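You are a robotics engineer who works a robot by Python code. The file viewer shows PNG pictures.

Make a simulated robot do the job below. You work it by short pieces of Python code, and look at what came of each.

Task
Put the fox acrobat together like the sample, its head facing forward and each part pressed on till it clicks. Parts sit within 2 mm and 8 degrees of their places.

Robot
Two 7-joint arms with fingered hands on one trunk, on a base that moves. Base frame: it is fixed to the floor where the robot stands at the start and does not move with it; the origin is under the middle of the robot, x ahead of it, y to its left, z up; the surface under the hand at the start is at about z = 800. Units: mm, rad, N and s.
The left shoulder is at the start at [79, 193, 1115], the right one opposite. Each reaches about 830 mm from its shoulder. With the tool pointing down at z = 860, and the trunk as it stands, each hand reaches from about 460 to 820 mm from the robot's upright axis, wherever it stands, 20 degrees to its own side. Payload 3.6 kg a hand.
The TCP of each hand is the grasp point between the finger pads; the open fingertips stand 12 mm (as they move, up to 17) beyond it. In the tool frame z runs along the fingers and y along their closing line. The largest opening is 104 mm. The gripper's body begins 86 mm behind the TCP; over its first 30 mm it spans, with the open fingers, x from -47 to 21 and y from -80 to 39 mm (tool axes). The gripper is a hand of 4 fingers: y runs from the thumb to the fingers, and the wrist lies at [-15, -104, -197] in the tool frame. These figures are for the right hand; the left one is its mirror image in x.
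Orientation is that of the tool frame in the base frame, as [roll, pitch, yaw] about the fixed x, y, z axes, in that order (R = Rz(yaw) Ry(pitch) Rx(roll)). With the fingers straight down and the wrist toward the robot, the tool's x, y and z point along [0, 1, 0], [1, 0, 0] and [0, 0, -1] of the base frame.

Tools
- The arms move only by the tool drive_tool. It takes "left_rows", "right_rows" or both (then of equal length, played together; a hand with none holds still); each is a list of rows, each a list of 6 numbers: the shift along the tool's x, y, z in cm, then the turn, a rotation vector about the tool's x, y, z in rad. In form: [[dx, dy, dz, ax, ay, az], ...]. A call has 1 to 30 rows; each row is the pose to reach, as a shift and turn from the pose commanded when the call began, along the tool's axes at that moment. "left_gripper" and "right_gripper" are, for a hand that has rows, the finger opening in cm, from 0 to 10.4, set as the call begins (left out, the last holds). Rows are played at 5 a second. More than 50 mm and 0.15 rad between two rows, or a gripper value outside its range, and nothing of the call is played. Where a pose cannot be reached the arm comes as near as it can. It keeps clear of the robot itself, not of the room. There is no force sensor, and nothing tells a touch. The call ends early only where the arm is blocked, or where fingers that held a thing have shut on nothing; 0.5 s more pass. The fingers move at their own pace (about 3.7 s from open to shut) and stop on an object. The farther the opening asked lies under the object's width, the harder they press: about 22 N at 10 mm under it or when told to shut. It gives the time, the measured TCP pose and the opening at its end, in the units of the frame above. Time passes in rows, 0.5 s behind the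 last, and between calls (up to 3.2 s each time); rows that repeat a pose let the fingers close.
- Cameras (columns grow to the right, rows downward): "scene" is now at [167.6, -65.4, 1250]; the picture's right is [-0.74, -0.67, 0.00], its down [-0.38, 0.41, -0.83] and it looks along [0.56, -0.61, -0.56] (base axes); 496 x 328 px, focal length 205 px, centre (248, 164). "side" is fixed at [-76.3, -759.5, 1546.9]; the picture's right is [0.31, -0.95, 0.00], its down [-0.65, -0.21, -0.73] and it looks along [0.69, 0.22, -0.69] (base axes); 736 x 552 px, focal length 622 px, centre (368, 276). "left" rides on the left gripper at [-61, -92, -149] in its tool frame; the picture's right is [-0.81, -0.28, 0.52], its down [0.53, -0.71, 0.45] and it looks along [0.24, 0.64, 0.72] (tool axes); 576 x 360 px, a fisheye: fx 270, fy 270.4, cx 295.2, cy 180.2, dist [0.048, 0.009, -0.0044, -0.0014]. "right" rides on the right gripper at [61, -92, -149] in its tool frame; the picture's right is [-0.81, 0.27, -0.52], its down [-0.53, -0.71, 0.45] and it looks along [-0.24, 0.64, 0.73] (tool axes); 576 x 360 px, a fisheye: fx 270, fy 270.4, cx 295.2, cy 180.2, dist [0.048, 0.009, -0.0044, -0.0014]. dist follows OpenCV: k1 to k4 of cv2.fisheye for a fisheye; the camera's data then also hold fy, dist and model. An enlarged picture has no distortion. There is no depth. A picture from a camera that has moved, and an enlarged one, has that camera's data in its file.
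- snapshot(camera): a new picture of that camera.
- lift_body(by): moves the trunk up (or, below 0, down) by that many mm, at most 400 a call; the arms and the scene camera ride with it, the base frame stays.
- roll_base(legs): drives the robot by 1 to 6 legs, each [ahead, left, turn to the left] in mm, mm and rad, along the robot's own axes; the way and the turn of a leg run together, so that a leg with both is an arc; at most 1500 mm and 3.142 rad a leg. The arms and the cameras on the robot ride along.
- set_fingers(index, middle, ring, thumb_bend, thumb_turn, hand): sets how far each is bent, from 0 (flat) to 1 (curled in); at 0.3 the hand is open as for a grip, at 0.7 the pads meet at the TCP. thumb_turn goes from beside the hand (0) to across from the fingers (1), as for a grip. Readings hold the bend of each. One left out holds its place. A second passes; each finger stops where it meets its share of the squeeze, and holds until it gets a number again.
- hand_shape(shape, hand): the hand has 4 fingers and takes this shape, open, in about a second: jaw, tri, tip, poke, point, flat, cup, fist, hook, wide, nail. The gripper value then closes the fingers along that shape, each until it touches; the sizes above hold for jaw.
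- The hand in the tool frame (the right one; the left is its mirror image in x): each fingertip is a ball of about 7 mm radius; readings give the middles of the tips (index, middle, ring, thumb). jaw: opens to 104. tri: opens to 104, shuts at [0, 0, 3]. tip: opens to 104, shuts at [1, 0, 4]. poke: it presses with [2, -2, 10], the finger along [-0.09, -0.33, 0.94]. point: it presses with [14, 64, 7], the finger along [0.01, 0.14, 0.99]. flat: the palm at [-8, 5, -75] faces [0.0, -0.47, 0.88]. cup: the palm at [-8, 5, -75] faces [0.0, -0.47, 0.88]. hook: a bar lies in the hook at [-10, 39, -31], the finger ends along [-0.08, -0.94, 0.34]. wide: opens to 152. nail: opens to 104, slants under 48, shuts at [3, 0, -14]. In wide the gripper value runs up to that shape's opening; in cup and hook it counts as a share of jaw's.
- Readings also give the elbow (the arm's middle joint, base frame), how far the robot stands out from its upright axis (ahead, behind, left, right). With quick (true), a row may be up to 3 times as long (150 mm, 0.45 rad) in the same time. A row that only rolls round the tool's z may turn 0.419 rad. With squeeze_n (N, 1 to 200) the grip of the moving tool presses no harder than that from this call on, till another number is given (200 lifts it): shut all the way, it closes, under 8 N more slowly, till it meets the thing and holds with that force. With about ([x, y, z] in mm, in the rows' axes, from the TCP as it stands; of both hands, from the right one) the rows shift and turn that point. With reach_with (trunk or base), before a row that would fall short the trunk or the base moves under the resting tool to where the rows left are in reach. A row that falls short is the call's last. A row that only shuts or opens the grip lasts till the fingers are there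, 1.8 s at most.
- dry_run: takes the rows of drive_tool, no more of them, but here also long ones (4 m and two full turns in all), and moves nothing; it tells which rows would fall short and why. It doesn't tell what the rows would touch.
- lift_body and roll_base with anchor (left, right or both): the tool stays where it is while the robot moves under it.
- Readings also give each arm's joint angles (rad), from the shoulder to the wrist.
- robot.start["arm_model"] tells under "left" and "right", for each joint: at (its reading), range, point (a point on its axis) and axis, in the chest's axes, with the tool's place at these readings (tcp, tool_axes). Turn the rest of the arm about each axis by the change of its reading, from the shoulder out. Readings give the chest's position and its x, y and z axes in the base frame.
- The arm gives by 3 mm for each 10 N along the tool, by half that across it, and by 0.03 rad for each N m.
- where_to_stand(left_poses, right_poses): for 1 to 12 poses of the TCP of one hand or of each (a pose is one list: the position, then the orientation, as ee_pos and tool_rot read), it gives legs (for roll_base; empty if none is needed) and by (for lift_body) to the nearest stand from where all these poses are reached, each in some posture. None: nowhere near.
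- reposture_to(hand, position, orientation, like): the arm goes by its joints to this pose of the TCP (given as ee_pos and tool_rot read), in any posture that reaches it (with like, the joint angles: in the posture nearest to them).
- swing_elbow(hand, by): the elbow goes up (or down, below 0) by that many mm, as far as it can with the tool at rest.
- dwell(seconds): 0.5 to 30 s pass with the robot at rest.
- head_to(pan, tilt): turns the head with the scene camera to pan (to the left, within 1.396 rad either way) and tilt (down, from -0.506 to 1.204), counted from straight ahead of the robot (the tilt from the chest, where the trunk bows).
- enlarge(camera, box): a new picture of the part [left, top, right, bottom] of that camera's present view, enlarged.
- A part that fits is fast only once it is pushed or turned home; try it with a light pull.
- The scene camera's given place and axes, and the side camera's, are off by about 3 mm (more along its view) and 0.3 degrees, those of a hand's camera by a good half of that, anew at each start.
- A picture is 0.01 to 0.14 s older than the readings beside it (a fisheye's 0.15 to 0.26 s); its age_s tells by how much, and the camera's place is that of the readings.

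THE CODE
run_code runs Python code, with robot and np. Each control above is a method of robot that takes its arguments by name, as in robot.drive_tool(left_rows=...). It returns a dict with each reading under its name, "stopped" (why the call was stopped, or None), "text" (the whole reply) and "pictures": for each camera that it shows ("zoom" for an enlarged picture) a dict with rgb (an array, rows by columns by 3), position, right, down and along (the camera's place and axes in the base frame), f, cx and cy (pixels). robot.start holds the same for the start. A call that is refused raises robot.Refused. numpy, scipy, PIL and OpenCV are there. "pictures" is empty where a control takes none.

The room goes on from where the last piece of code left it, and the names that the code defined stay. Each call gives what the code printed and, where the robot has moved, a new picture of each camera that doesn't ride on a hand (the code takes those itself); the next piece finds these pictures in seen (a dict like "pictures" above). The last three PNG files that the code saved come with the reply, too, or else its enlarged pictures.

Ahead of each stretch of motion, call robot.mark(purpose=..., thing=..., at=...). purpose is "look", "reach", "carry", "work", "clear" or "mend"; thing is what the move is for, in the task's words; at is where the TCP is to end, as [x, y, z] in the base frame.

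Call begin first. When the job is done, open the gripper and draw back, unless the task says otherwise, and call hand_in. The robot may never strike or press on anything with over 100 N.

Request:
begin()

```text
The code runs in /workdir/runs/start0.
clock: 0.0
left_ee_pos: [416.3, -61.0, 1057.4]
left_tool_rot: [-3.141, -0.001, 1.57]
left_opening: 103.6
left_shape: jaw
left_bend: [0.3, 0.3, 0.3, 0.3, 0.97]
left_fingertips: [[-6.2, 57.4, 2.6], [11.0, 58.8, 4.5], [28.5, 59.6, -0.4], [-0.2, -59.1, 2.2]]
left_joint angles: [2.4, 0.215, -1.326, 2.053, 1.312, -1.874, 1.754]
left_elbow: [377.9, 232.8, 1205.2]
right_ee_pos: [336.4, -360.3, 1111.3]
right_tool_rot: [3.141, 0.0, 1.574]
right_opening: 103.7
right_shape: jaw
right_bend: [0.3, 0.3, 0.3, 0.3, 0.97]
right_fingertips: [[6.0, 58.3, 3.2], [-10.5, 59.0, 3.1], [-28.0, 58.8, -0.2], [0.4, -59.1, 1.7]]
right_joint angles: [1.55, 2.07, -0.412, 2.265, -1.211, 1.265, -2.693]
right_elbow: [-22.0, -472.4, 1213.3]
trunk travel left (down, up): [-347.0, 189.0]
robot x, y, heading: [-2.8, -2.0, -0.0]
stands out: [492.0, 274.0, 297.0, 548.0]
chest position: [62.8, 0.9, 1124.5]
chest axes: [[0.8499, 0.0, -0.5269], [0.0, 1.0, 0.0], [0.5269, 0.0, 0.8499]]
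head pan, tilt: [-0.833, 0.595]
at 0 s; pictures: scene, side
```

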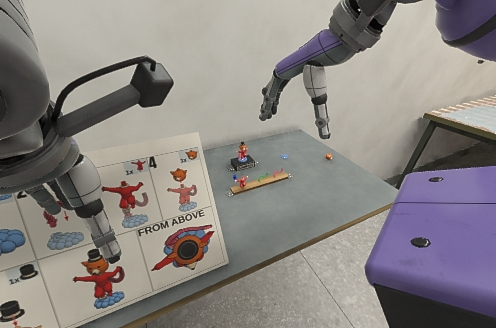

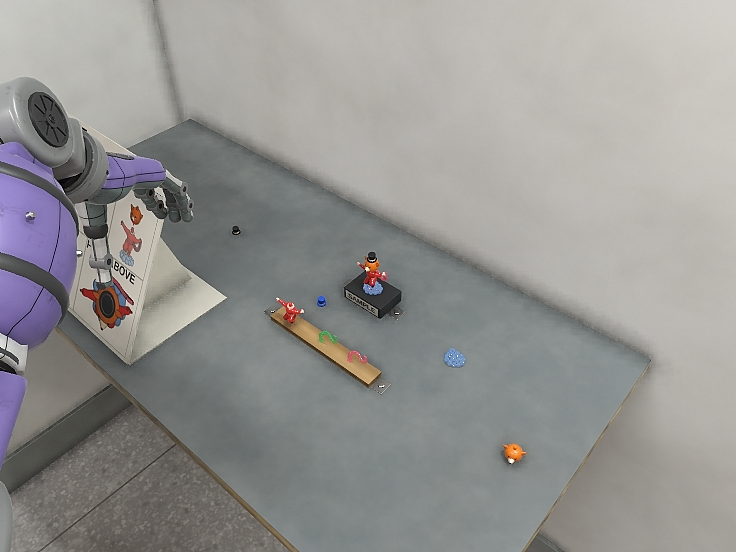

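```python
from PIL import Image
import json
def sv(p,name):
    Image.fromarray(np.asarray(p['rgb']).astype(np.uint8)).save(name)
print({k:v for k,v in robot.start.items() if k not in('pictures','text')})
r=robot.enlarge(camera='scene',box=[0,120,240,328]); p=r['pictures']['zoom']; print({k:v for k,v in p.items() if k!='rgb'},p['rgb'].shape); sv(p,'a.png')
r=robot.enlarge(camera='side',box=[320,230,440,330]); sv(r['pictures']['zoom'],'b.png')
r=robot.enlarge(camera='side',box=[260,280,400,400]); sv(r['pictures']['zoom'],'c.png')
print(r['text'])
```

```text
{'stopped': None, 'clock': 0.0, 'left_ee_pos': [416.3, -61.0, 1057.4], 'left_tool_rot': [-3.141, -0.001, 1.57], 'left_opening': 103.6, 'left_shape': 'jaw', 'left_bend': [0.3, 0.3, 0.3, 0.3, 0.97], 'left_fingertips': [[-6.2, 57.4, 2.6], [11.0, 58.8, 4.5], [28.5, 59.6, -0.4], [-0.2, -59.1, 2.2]], 'left_joint angles': [2.4, 0.215, -1.326, 2.053, 1.312, -1.874, 1.754], 'left_elbow': [377.9, 232.8, 1205.2], 'right_ee_pos': [336.4, -360.3, 1111.3], 'right_tool_rot': [3.141, 0.0, 1.574], 'right_opening': 103.7, 'right_shape': 'jaw', 'right_bend': [0.3, 0.3, 0.3, 0.3, 0.97], 'right_fingertips': [[6.0, 58.3, 3.2], [-10.5, 59.0, 3.1], [-28.0, 58.8, -0.2], [0.4, -59.1, 1.7]], 'right_joint angles': [1.55, 2.07, -0.412, 2.265, -1.211, 1.265, -2.693], 'right_elbow': [-22.0, -472.4, 1213.3], 'trunk travel left (down, up)': [-347.0, 189.0], 'robot x, y, heading': [-2.8, -2.0, -0.0], 'stands out': [492.0, 274.0, 297.0, 548.0], 'chest position': [62.8, 0.9, 1124.5], 'chest axes': [[0.8499, 0.0, -0.5269], [0.0, 1.0, 0.0], [0.5269, 0.0, 0.8499]], 'head pan, tilt': [-0.833, 0.595], 'arm_model': {'left': {'at': [2.39965, 0.21415, -1.32593, 2.05321, 1.31231, -1.87396, 1.75423], 'range': [[-1.15192, 2.96706], [-0.40143, 2.56563], [-2.56563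, 2.56563], [0.03491, 2.51327], [-2.86234, 2.86234], [-2.00713, 2.00713], [-3.00197, 3.00197]], 'point': [[20.0, 124.6, 0.0], [20.0, 192.6, 0.0], [81.8, 212.5, 67.4], [224.9, 231.3, 233.9], [210.0, 137.5, 251.8], [143.2, -46.3, 241.2], [194.4, -46.3, 221.2]], 'axis': [[0.0, -1.0, 0.0], [-0.7371, 0.0, 0.6758], [-0.6603, -0.2126, -0.7203], [0.75, -0.2368, -0.6176], [0.3411, 0.9385, 0.0543], [-0.3562, 0.1825, -0.9164], [-0.9321, -0.0004, 0.3623]], 'slides': [False, False, False, False, False, False, False], 'tcp': [335.8, -61.2, 128.4], 'tool_axes': [[-0.0003, 1.0, 0.0003], [0.8502, 0.0001, 0.5264], [0.5264, 0.0004, -0.8502]]}, 'right': {'at': [1.55055, 2.07014, -0.4126, 2.26614, -1.21126, 1.26519, -2.69252], 'range': [[-1.15192, 2.96706], [-0.40143, 2.56563], [-2.56563, 2.56563], [0.03491, 2.51327], [-2.86234, 2.86234], [-2.00713, 2.00713], [-3.00197, 3.00197]], 'point': [[20.0, -124.6, 0.0], [20.0, -192.6, 0.0], [-24.8, -274.8, 0.9], [-118.6, -472.1, 29.5], [-67.9, -457.1, 110.5], [47.9, -375.8, 245.9], [99.2, -375.8, 225.9]], 'axis': [[0.0, -1.0, 0.0], [-0.0203, 0.0, -0.9998], [-0.4788, -0.8779, 0.0097], [-0.7959, 0.4387, 0.4173], [0.5913, 0.415, 0.6915], [-0.1582, 0.9005, -0.4051], [0.932, 0.0008, -0.3624]], 'slides': [False, False, False, False, False, False, False], 'tcp': [240.5, -360.7, 133.1], 'tool_axes': [[-0.001, 1.0, -0.0005], [0.8503, 0.0011, 0.5263], [0.5263, 0.0001, -0.8503]]}}}
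{'position': array([ 167.6,  -65.4, 1250. ]), 'right': array([-0.7394, -0.6732,  0.    ]), 'down': array([-0.3775,  0.4146, -0.8281]), 'along': array([ 0.5575, -0.6123, -0.5607]), 'f': 323.6, 'cx': 391.1, 'cy': 69.4, 'age_s': 0.131} (328, 496, 3)
4.60 times; it has an f, cx and cy of its own
at 0 s; pictures: a.png, b.png, c.png
```

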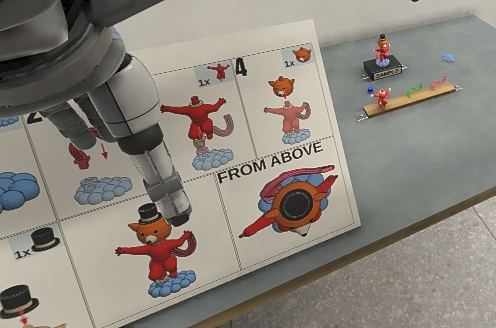

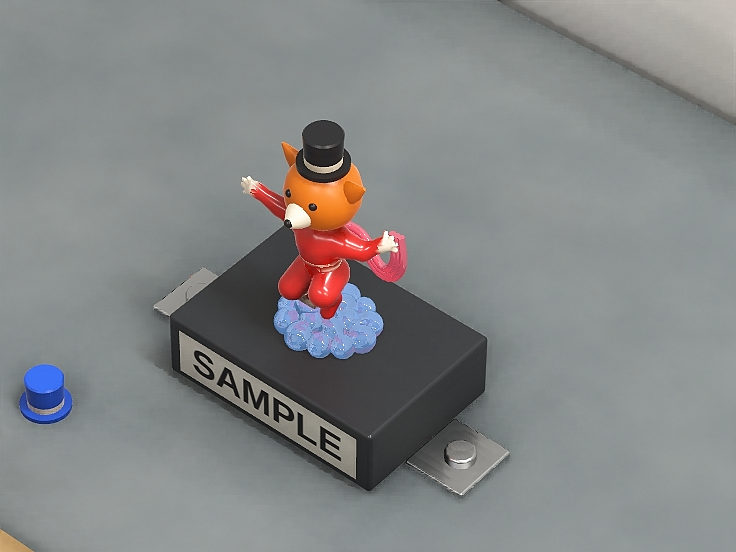

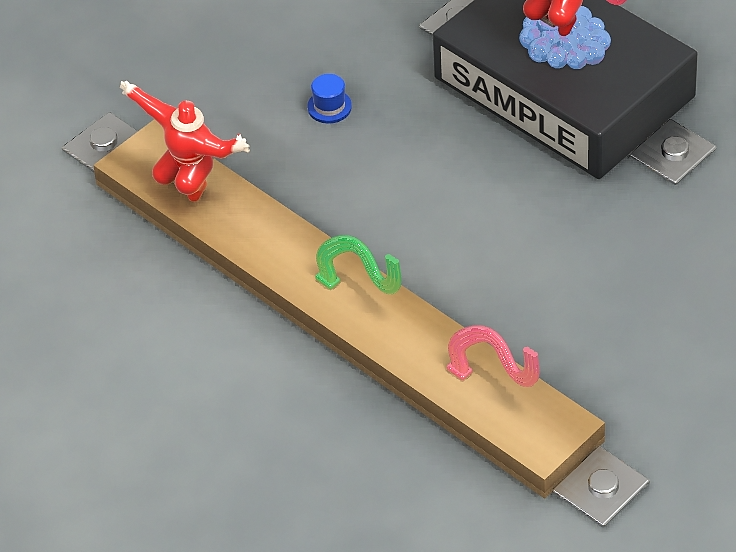

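```python
Z={}
def zoom(cam,box,name=None):
    r=robot.enlarge(camera=cam,box=box); p=r['pictures']['zoom']
    if name: sv(p,name+'.png'); Z[name]=p
    return p
zoom('side',[425,335,485,380],'base')
zoom('side',[484,430,544,475],'head')
zoom('side',[206,208,266,253],'hat')
```

```text
at 0 s; pictures: base.png, head.png, hat.png
```

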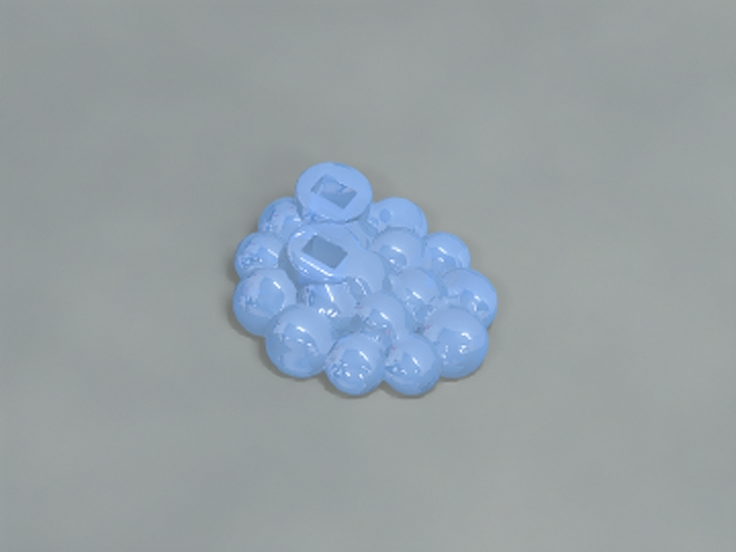

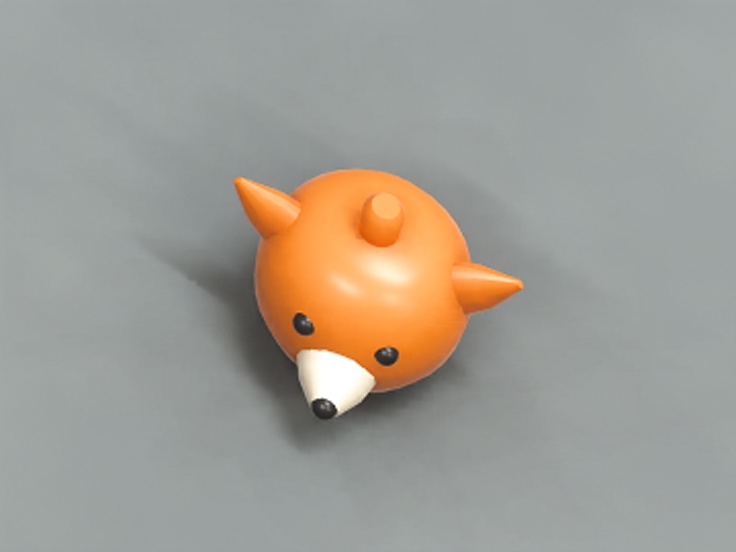

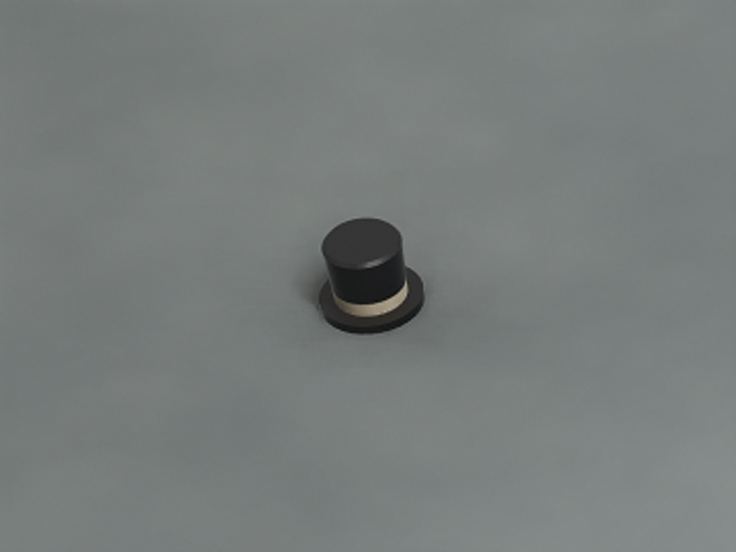

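```python
for c in ['left','right']:
    r=robot.snapshot(camera=c); p=r['pictures'][c]; sv(p,c+'.png'); print({k:v for k,v in p.items() if k!='rgb'})
zoom('side',[50,150,250,370],'cardside')
```

```text
{'position': array([ 323. , -122.8, 1208. ]), 'right': array([-0.2751, -0.81  , -0.5178]), 'down': array([-0.713 ,  0.5332, -0.4553]), 'along': array([ 0.645 ,  0.244 , -0.7243]), 'f': 270.0, 'cx': 295.2, 'cy': 180.2, 'fy': 270.4, 'dist': array([ 0.048 ,  0.009 , -0.0044, -0.0014]), 'model': 'fisheye', 'age_s': 0.256}
{'position': array([ 244.5, -300. , 1260.1]), 'right': array([ 0.2762, -0.8099,  0.5174]), 'down': array([-0.7138, -0.5333, -0.4538]), 'along': array([ 0.6436, -0.244 , -0.7255]), 'f': 270.0, 'cx': 295.2, 'cy': 180.2, 'fy': 270.4, 'dist': array([ 0.048 ,  0.009 , -0.0044, -0.0014]), 'model': 'fisheye', 'age_s': 0.223}
at 0 s; pictures: left.png, right.png, cardside.png
```

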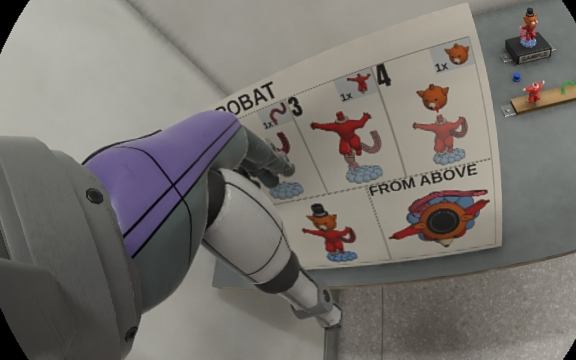

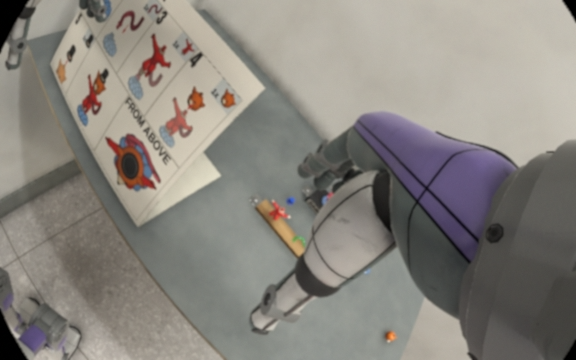

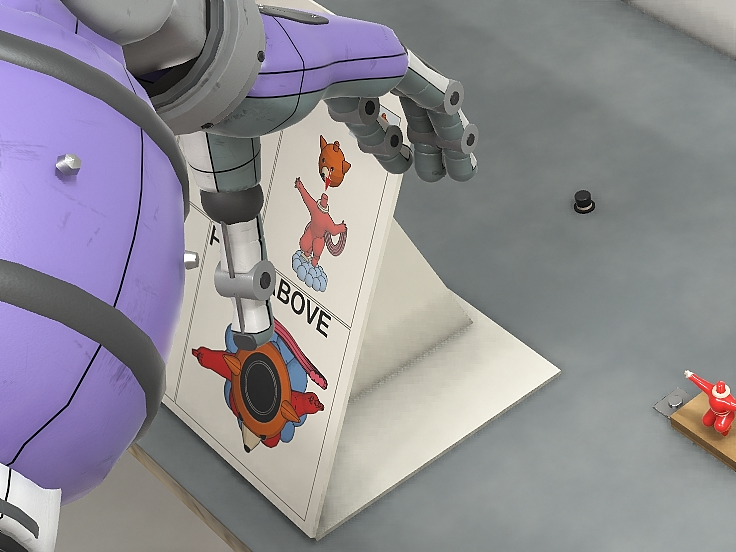

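```python
zoom('left',[365,160,515,260],'above')
zoom('left',[240,60,420,210],'c23')
zoom('right',[40,0,190,110],'c12')
```

```text
at 0 s; pictures: above.png, c23.png, c12.png
```

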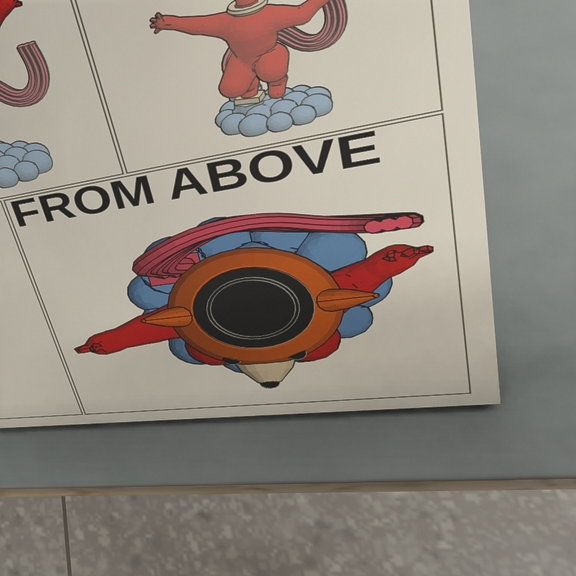

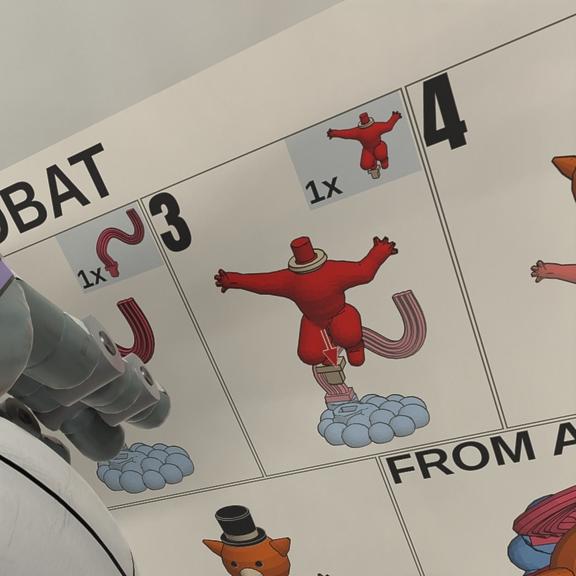

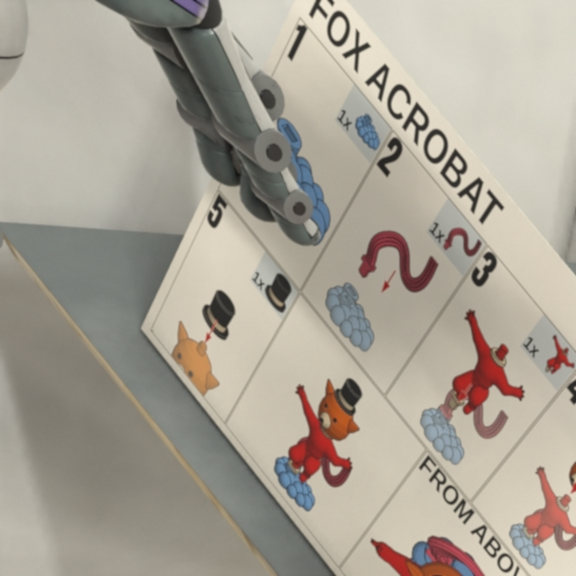

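```python
zoom('left',[300,100,390,190],'c3')
zoom('right',[95,0,165,65],'c2')
zoom('left',[495,0,565,70],'sample_l')
```

```text
at 0 s; pictures: c3.png, c2.png, sample_l.png
```

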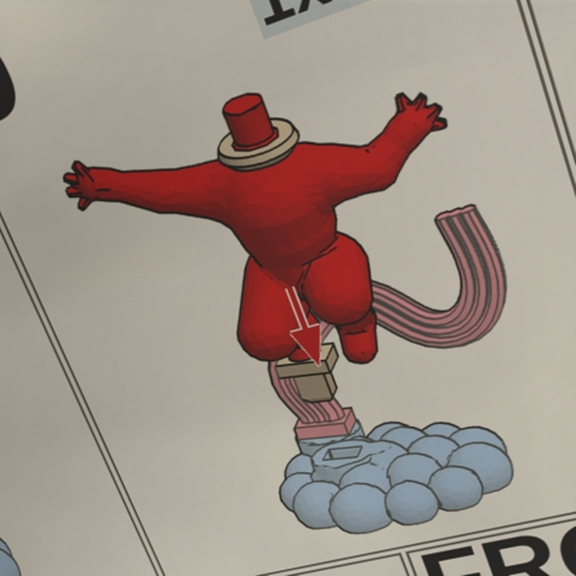

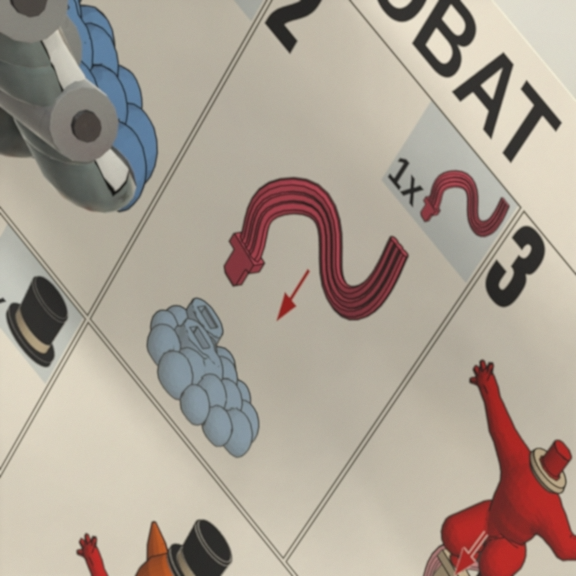

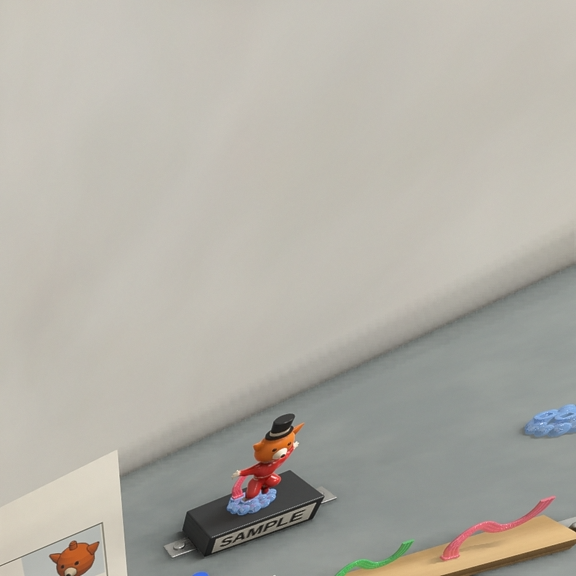

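```python
zoom('scene',[215,135,275,175],'sample_s')
zoom('scene',[222,160,297,205],'rack_s')
zoom('scene',[264,143,304,170],'base_s')
```

```text
at 0 s; pictures: sample_s.png, rack_s.png, base_s.png
```

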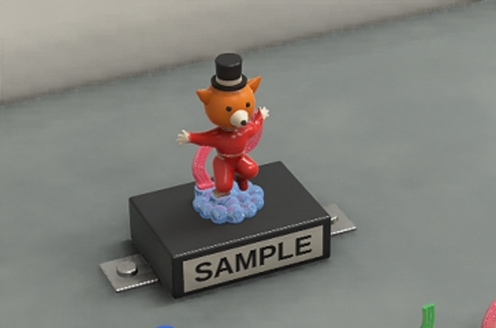

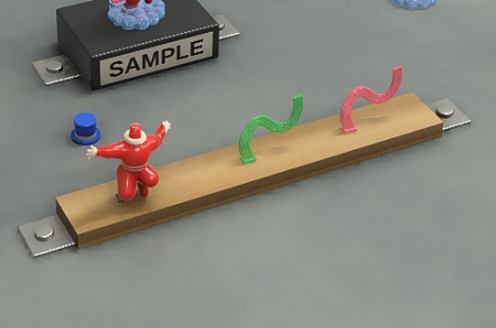

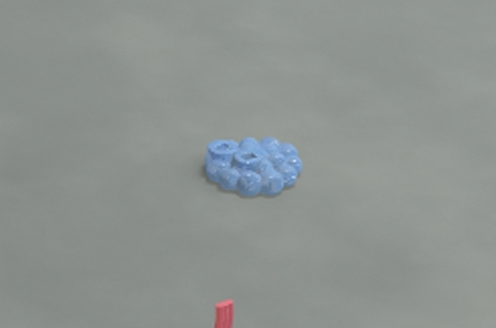

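```python
import cv2
from scipy.spatial.transform import Rotation as Rot
np.set_printoptions(precision=2,suppress=True,linewidth=150)
def axes(p):
    A=np.array([p['right'],p['down'],p['along']],float).T
    U,_,V=np.linalg.svd(A); return U@V
def ray(p,u,v):
    if p.get('model')=='fisheye':
        K=np.array([[p['f'],0,p['cx']],[0,p['fy'],p['cy']],[0,0,1]])
        x,y=cv2.fisheye.undistortPoints(np.array([[[u,v]]],float),K,np.array(p['dist'],float))[0,0]
    else:
        x=(u-p['cx'])/p['f']; y=(v-p['cy'])/p.get('fy',p['f'])
    d=axes(p)@np.array([x,y,1.]); return np.array(p['position'],float),d/np.linalg.norm(d)
def onz(p,u,v,z):
    o,d=ray(p,u,v); return o+d*(z-o[2])/d[2]
def proj(p,X):
    X=np.array(X,float); one=X.ndim==1; X=np.atleast_2d(X)
    c=(X-np.array(p['position']))@axes(p)
    if p.get('model')=='fisheye':
        r=np.hypot(c[:,0],c[:,1]); th=np.arctan2(r,c[:,2]); k=p['dist']
        td=th*(1+k[0]*th**2+k[1]*th**4+k[2]*th**6+k[3]*th**8)
        o=np.stack([p['cx']+p['f']*td*c[:,0]/r,p['cy']+p['fy']*td*c[:,1]/r],1)
    else:
        o=np.stack([p['cx']+p['f']*c[:,0]/c[:,2],p['cy']+p.get('fy',p['f'])*c[:,1]/c[:,2]],1)
    return o[0] if one else o
def tri(obs):
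    A=np.zeros((3,3));b=np.zeros(3);rs=[]
    for p,u,v in obs:
        o,d=ray(p,u,v); M=np.eye(3)-np.outer(d,d); A+=M; b+=M@o; rs.append((o,M))
    X=np.linalg.solve(A,b); return X,np.array([np.linalg.norm(M@(X-o)) for o,M in rs])
for n in Z: print(n,{k:v for k,v in Z[n].items() if k!='rgb'},Z[n]['rgb'].shape)
zoom('side',[260,287,320,332],'body')
zoom('side',[327,335,387,380],'rib')
zoom('side',[333,244,413,304],'samp')
```

```text
base {'position': array([ -76.3, -759.5, 1546.9]), 'right': array([ 0.31, -0.95,  0.  ]), 'down': array([-0.65, -0.21, -0.73]), 'along': array([ 0.69,  0.22, -0.69]), 'f': 7625.0, 'cx': -699.2, 'cy': -723.7, 'age_s': 0.101} (552, 736, 3)
head {'position': array([ -76.3, -759.5, 1546.9]), 'right': array([ 0.31, -0.95,  0.  ]), 'down': array([-0.65, -0.21, -0.73]), 'along': array([ 0.69,  0.22, -0.69]), 'f': 7625.0, 'cx': -1422.9, 'cy': -1889.1, 'age_s': 0.101} (552, 736, 3)
hat {'position': array([ -76.3, -759.5, 1546.9]), 'right': array([ 0.31, -0.95,  0.  ]), 'down': array([-0.65, -0.21, -0.73]), 'along': array([ 0.69,  0.22, -0.69]), 'f': 7625.0, 'cx': 1987.2, 'cy': 834.1, 'age_s': 0.101} (552, 736, 3)
cardside {'position': array([ -76.3, -759.5, 1546.9]), 'right': array([ 0.31, -0.95,  0.  ]), 'down': array([-0.65, -0.21, -0.73]), 'along': array([ 0.69,  0.22, -0.69]), 'f': 1559.7, 'cx': 915.0, 'cy': 316.1, 'age_s': 0.101} (552, 736, 3)
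above {'position': array([ 323. , -122.8, 1208. ]), 'right': array([-0.28, -0.81, -0.52]), 'down': array([-0.71,  0.53, -0.46]), 'along': array([ 0.65,  0.24, -0.72]), 'f': 742.5, 'cx': -196.2, 'cy': 182.1, 'age_s': 0.256} (576, 576, 3)
c23 {'position': array([ 323. , -122.8, 1208. ]), 'right': array([-0.28, -0.81, -0.52]), 'down': array([-0.71,  0.53, -0.46]), 'along': array([ 0.65,  0.24, -0.72]), 'f': 775.0, 'cx': 169.9, 'cy': 437.5, 'age_s': 0.256} (576, 576, 3)
c12 {'position': array([ 244.5, -300. , 1260.1]), 'right': array([ 0.28, -0.81,  0.52]), 'down': array([-0.71, -0.53, -0.45]), 'along': array([ 0.64, -0.24, -0.73]), 'f': 498.2, 'cx': 782.9, 'cy': 632.8, 'age_s': 0.223} (576, 576, 3)
c3 {'position': array([ 323. , -122.8, 1208. ]), 'right': array([-0.28, -0.81, -0.52]), 'down': array([-0.71,  0.53, -0.46]), 'along': array([ 0.65,  0.24, -0.72]), 'f': 1619.9, 'cx': -29.1, 'cy': 513.1, 'age_s': 0.256} (576, 576, 3)
c2 {'position': array([ 244.5, -300. , 1260.1]), 'right': array([ 0.28, -0.81,  0.52]), 'down': array([-0.71, -0.53, -0.45]), 'along': array([ 0.64, -0.24, -0.73]), 'f': 1156.4, 'cx': 1208.5, 'cy': 1110.5, 'age_s': 0.223} (576, 576, 3)
sample_l {'position': array([ 323. , -122.8, 1208. ]), 'right': array([-0.28, -0.81, -0.52]), 'down': array([-0.71,  0.53, -0.46]), 'along': array([ 0.65,  0.24, -0.72]), 'f': 353.2, 'cx': -181.6, 'cy': 757.2, 'age_s': 0.256} (576, 576, 3)
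sample_s {'position': array([ 167.6,  -65.4, 1250. ]), 'right': array([-0.74, -0.67,  0.  ]), 'down': array([-0.38,  0.41, -0.83]), 'along': array([ 0.56, -0.61, -0.56]), 'f': 1682.8, 'cx': 272.6, 'cy': 237.8, 'age_s': 0.131} (328, 496, 3)
rack_s {'position': array([ 167.6,  -65.4, 1250. ]), 'right': array([-0.74, -0.67,  0.  ]), 'down': array([-0.38,  0.41, -0.83]), 'along': array([ 0.56, -0.61, -0.56]), 'f': 1357.2, 'cx': 171.9, 'cy': 41.7, 'age_s': 0.131} (328, 496, 3)
base_s {'position': array([ 167.6,  -65.4, 1250. ]), 'right': array([-0.74, -0.67,  0.  ]), 'down': array([-0.38,  0.41, -0.83]), 'along': array([ 0.56, -0.61, -0.56]), 'f': 2493.0, 'cx': -189.3, 'cy': 255.1, 'age_s': 0.131} (328, 496, 3)
at 0 s; pictures: body.png, rib.png, samp.png
```

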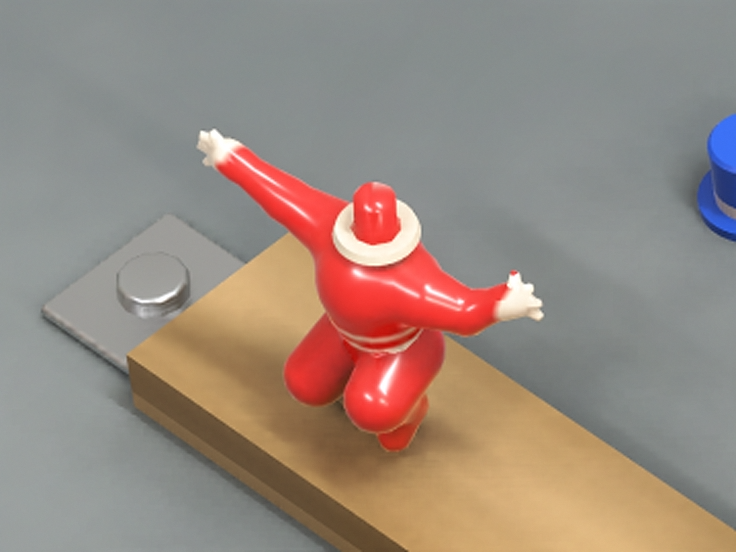

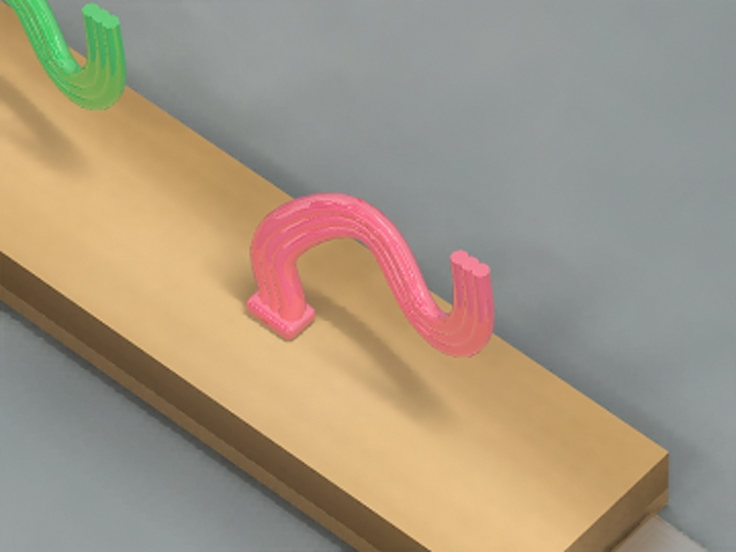

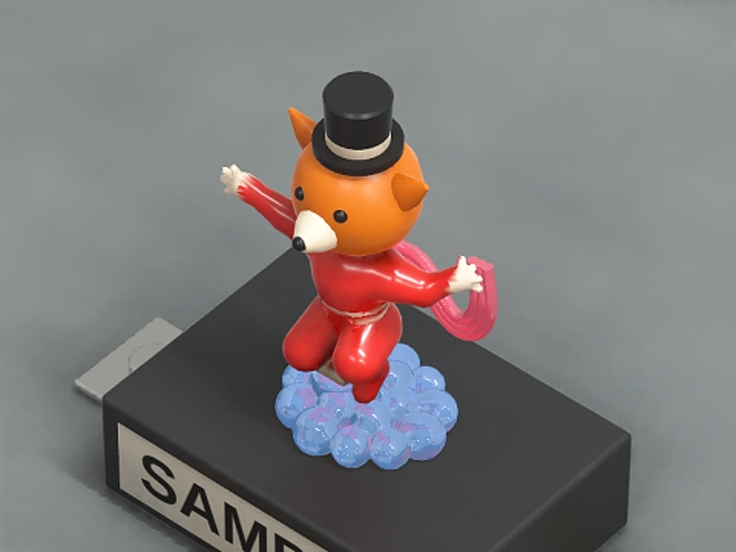

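```python
zoom('scene',[228,172,258,192],'body_s')
zoom('scene',[263,165,293,185],'rib_s')
zoom('scene',[224,139,263,165],'samp_s')
for n in ['body_s','rib_s','samp_s']: print(n,{k:v for k,v in Z[n].items() if k!='rgb'},Z[n]['rgb'].shape)
```

```text
body_s {'position': array([ 167.6,  -65.4, 1250. ]), 'right': array([-0.74, -0.67,  0.  ]), 'down': array([-0.38,  0.41, -0.83]), 'along': array([ 0.56, -0.61, -0.56]), 'f': 3283.5, 'cx': 328.0, 'cy': -124.0, 'age_s': 0.131} (328, 496, 3)
rib_s {'position': array([ 167.6,  -65.4, 1250. ]), 'right': array([-0.74, -0.67,  0.  ]), 'down': array([-0.38,  0.41, -0.83]), 'along': array([ 0.56, -0.61, -0.56]), 'f': 3283.5, 'cx': -232.0, 'cy': -12.0, 'age_s': 0.131} (328, 496, 3)
samp_s {'position': array([ 167.6,  -65.4, 1250. ]), 'right': array([-0.74, -0.67,  0.  ]), 'down': array([-0.38,  0.41, -0.83]), 'along': array([ 0.56, -0.61, -0.56]), 'f': 2588.9, 'cx': 304.8, 'cy': 315.4, 'age_s': 0.131} (328, 496, 3)
at 0 s; pictures: body_s.png, rib_s.png, samp_s.png
```

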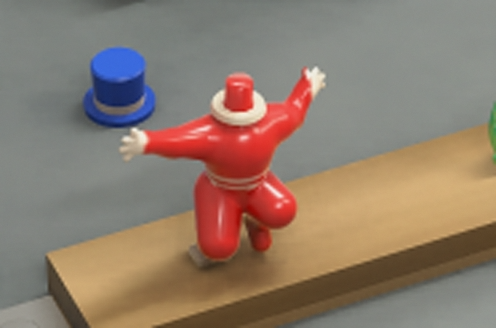

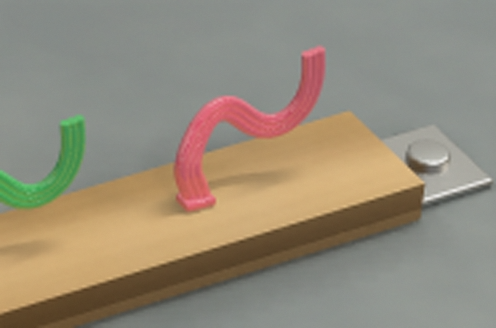

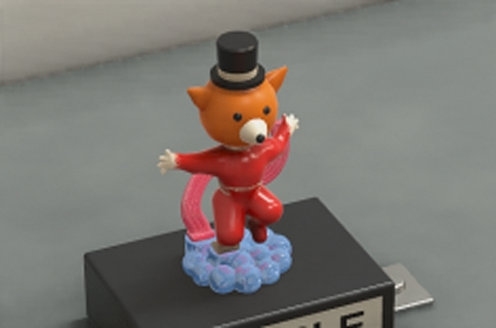

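```python
zoom('scene',[314,147,344,167],'head_s')
zoom('scene',[275,151,294,163],'base_s2')
zoom('right',[250,185,310,245],'body_r')
```

```text
at 0 s; pictures: head_s.png, base_s2.png, body_r.png
```

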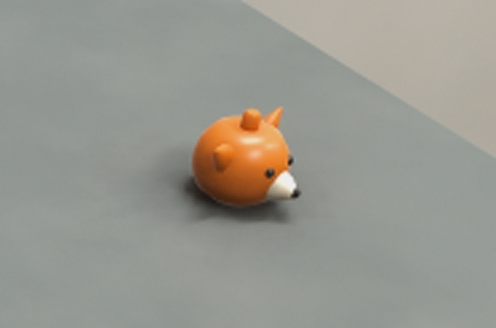

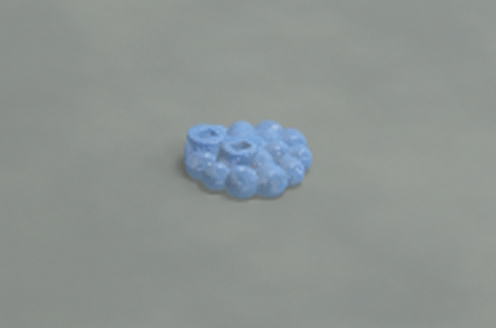

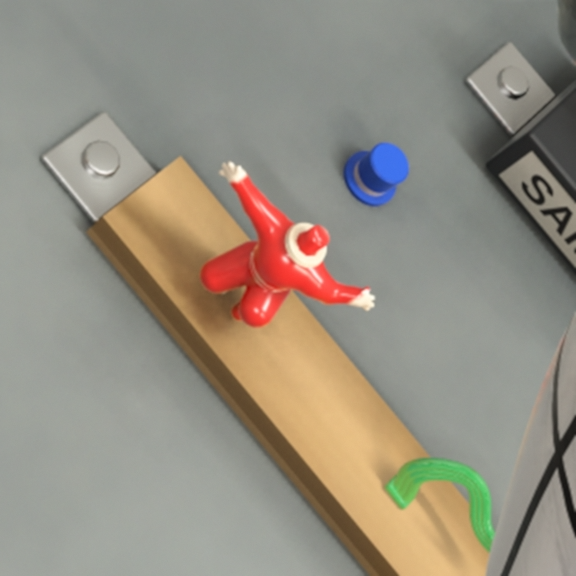

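```python
def T(name,*obs):
    X,e=tri([(Z[n],u,v) for n,u,v in obs]); print(name,X,e); return X
T('neck top',('body',374,191),('body_s',238,78),('body_r',319,236))
T('handR',('body',215,148),('body_s',133,145),('body_r',233,172))
T('handL',('body',521,298),('body_s',315,79),('body_r',364,299))
T('rack c1',('body',128,355),('body_r',88,232))
T('rack c2',('body_s',47,254),('body_r',182,155))
T('bolt1',('body',153,277),('body_r',101,158))
T('rib tip',('rib',471,263),('rib_s',314,50))
T('rib foot',('rib',281,312),('rib_s',196,201))
T('rack c3',('rib',668,453),('rib_s',352,112))
T('sock back',('base',334,191),('base_s2',206,133))
T('sock front',('base',325,250),('base_s2',241,146))
T('head peg',('head',385,206),('head_s',252,112))
T('nose',('head',323,409),('head_s',296,193))
T('earR',('head',237,180),('head_s',218,153))
T('earL',('head',522,287),('head_s',282,107))
T('s hat',('samp',358,93),('samp_s',237,42))
T('s nose',('samp',299,243),('samp_s',259,139))
T('s handR',('samp',234,179),('samp_s',168,161))
T('s handL',('samp',466,276),('samp_s',291,123))
T('s earR',('samp',291,108),('samp_s',188,89))
T('s earL',('samp',428,187),('samp_s',287,66))
print(onz(Z['hat'],371,300,802), onz(Z['hat'],362,241,815))
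S0=robot.start['pictures']['side']
for uv in [(191,119),(651,360),(535,552),(296,552),(128,393),(227,297),(131,364)]: print(uv,onz(S0,*uv,800))
```

```text
neck top [ 529.48 -436.36  851.37] [0.65 0.44 0.46]
handR [ 534.78 -411.68  846.56] [0.49 0.78 0.54]
handL [ 527.51 -456.59  840.67] [0.32 0.5  0.33]
rack c1 [ 528.3  -396.03  806.13] [2.76 2.76]
rack c2 [ 559.49 -409.    805.44] [0.53 0.53]
bolt1 [ 549.3  -390.91  801.47] [0.36 0.36]
rib tip [ 473.43 -577.42  838.41] [0.48 0.48]
rib foot [ 482.2  -549.78  808.24] [0.55 0.55]
rack c3 [ 476.29 -601.44  807.55] [0.79 0.79]
sock back [ 550.34 -692.78  806.45] [0.54 0.54]
sock front [ 540.39 -693.76  806.44] [0.77 0.77]
head peg [ 402.3  -808.26  821.51] [0.64 0.64]
nose [ 386.29 -806.56  805.11] [0.72 0.72]
earR [ 403.36 -792.85  816.45] [1.1 1.1]
earL [ 400.23 -823.95  816.74] [0.57 0.57]
s hat [ 625.31 -538.78  899.52] [0.6 0.6]
s nose [ 611.19 -532.71  875.44] [0.44 0.44]
s handR [ 630.19 -514.39  868.68] [0.58 0.58]
s handL [ 623.22 -559.38  864.69] [0.38 0.38]
s earR [ 631.39 -524.69  887.47] [0.37 0.37]
s earL [ 619.13 -553.44  887.73] [0.23 0.23]
[ 712.11 -243.07  802.  ] [ 710.72 -244.34  815.  ]
(191, 119) [1066.86   55.35  800.  ]
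(651, 360) [ 631.93 -985.79  800.  ]
(535, 552) [ 282.49 -852.33  800.  ]
(296, 552) [ 194.86 -581.61  800.  ]
(128, 393) [ 332.16 -259.05  800.  ]
(227, 297) [ 554.2  -304.88  800.  ]
(131, 364) [ 379.96 -232.55  800.  ]
at 0 s; pictures: none, as the robot has not moved
```

```python
Z['S0']=robot.start['pictures']['side']; Z['C0']=robot.start['pictures']['scene']
Z['L0']=robot.snapshot(camera='left')['pictures']['left']; Z['R0']=robot.snapshot(camera='right')['pictures']['right']
cTR=T('card top right',('C0',198,132),('L0',469,3),('R0',265,87))
cBR=T('card bot right',('C0',228,263),('L0',502,246),('R0',139,226),('S0',130,364))
T('stand rear',('R0',220,175),('S0',227,297))
cBL=onz(Z['c12'],141,328,800); print(cBL)
n=np.cross(cTR-cBR,cBL-cBR); n/=np.linalg.norm(n); print(n)
e1=(cBR-cBL)/np.linalg.norm(cBR-cBL); e2=np.cross(n,e1); e2*=np.sign(e2[2]); print(e1,e2)
def rect(p,o,e1,e2,xr,yr,s):
    xs=np.arange(xr[0],xr[1],1/s); ys=np.arange(yr[1],yr[0],-1/s)
    XX,YY=np.meshgrid(xs,ys); P=o+XX[...,None]*e1+YY[...,None]*e2
    uv=proj(p,P.reshape(-1,3)).reshape(*XX.shape,2).astype(np.float32)
    return cv2.remap(np.asarray(p['rgb']).astype(np.uint8),uv[...,0]-.5,uv[...,1]-.5,cv2.INTER_CUBIC)
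p=zoom('left',[385,175,497,255],'above2')
Image.fromarray(rect(p,cBR,e1,e2,(-130,0),(0,110),7)).save('r.png')
for uv in [(120,327),(395,202),(299,129)]: print(onz(Z['C0'],*uv,797))
```

```text
card top right [ 511.23 -287.48 1066.42] [2.64 1.71 1.64]
card bot right [ 377.3  -229.8   800.04] [1.86 2.64 1.38 2.52]
stand rear [ 557.5  -301.72  794.66] [0.95 0.95]
[543.57 164.81 800.  ]
[-0.81  0.34  0.48]
[-0.39 -0.92  0.  ] [ 0.44 -0.19  0.88]
[434.87 -14.47 797.  ]
[ 140.86 -711.13  797.  ]
[ 640.73 -983.75  797.  ]
at 0 s; pictures: above2.png, r.png
```

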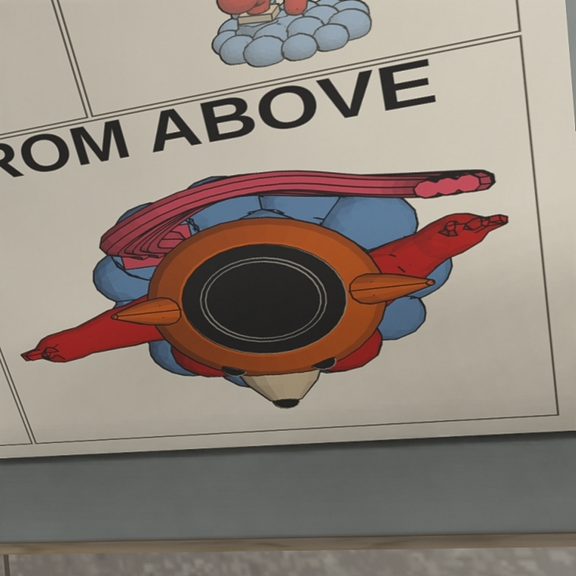

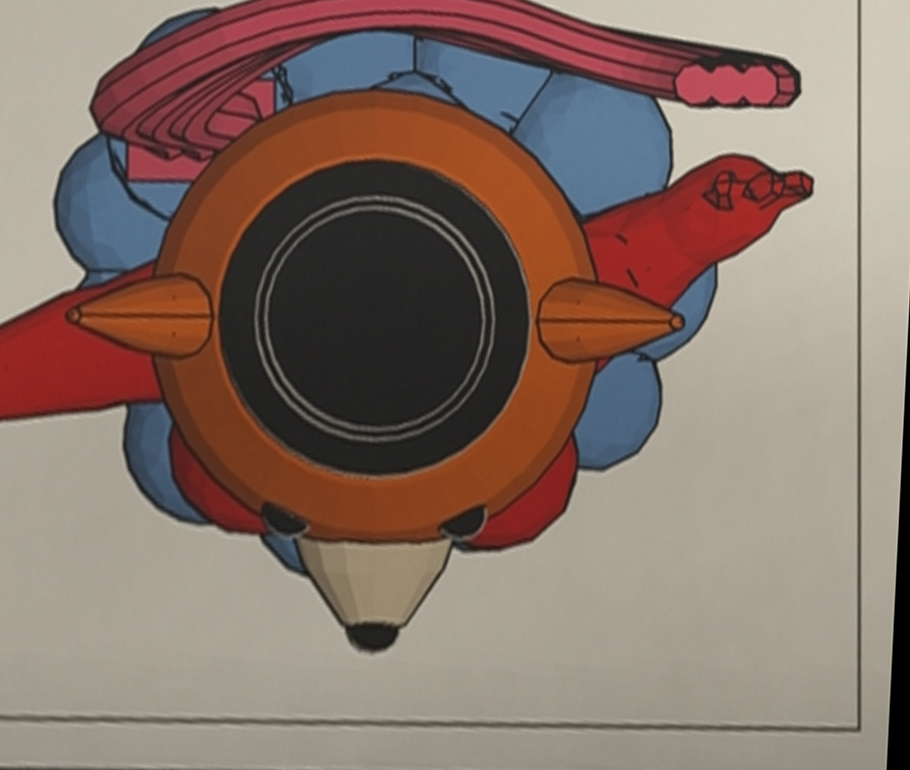

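```python
Image.fromarray(rect(p,cBR,e1,e2,(-165,-5),(5,125),6)).save('r.png')
Image.fromarray(rect(Z['c3'],cBR,e1,e2,(-215,-105),(125,235),8)).save('r3.png')
Image.fromarray(rect(Z['c2'],cBR,e1,e2,(-320,-210),(125,235),8)).save('r2.png')
a=onz(Z['body'],128,355,807); b=onz(Z['rib'],430,551,807); print(a,b,np.degrees(np.arctan2(*(a-b)[1::-1]))-90)
a=onz(Z['body'],288,234,807); b=onz(Z['rib'],668,453,807); print(a,b,np.degrees(np.arctan2(*(a-b)[1::-1]))-90)
```

```text
[ 531.05 -396.36  807.  ] [ 454.8  -578.37  807.  ] -22.73219732852104
[ 558.02 -407.59  807.  ] [ 477.7  -601.25  807.  ] -22.52734871459832
at 0 s; pictures: r.png, r3.png, r2.png
```

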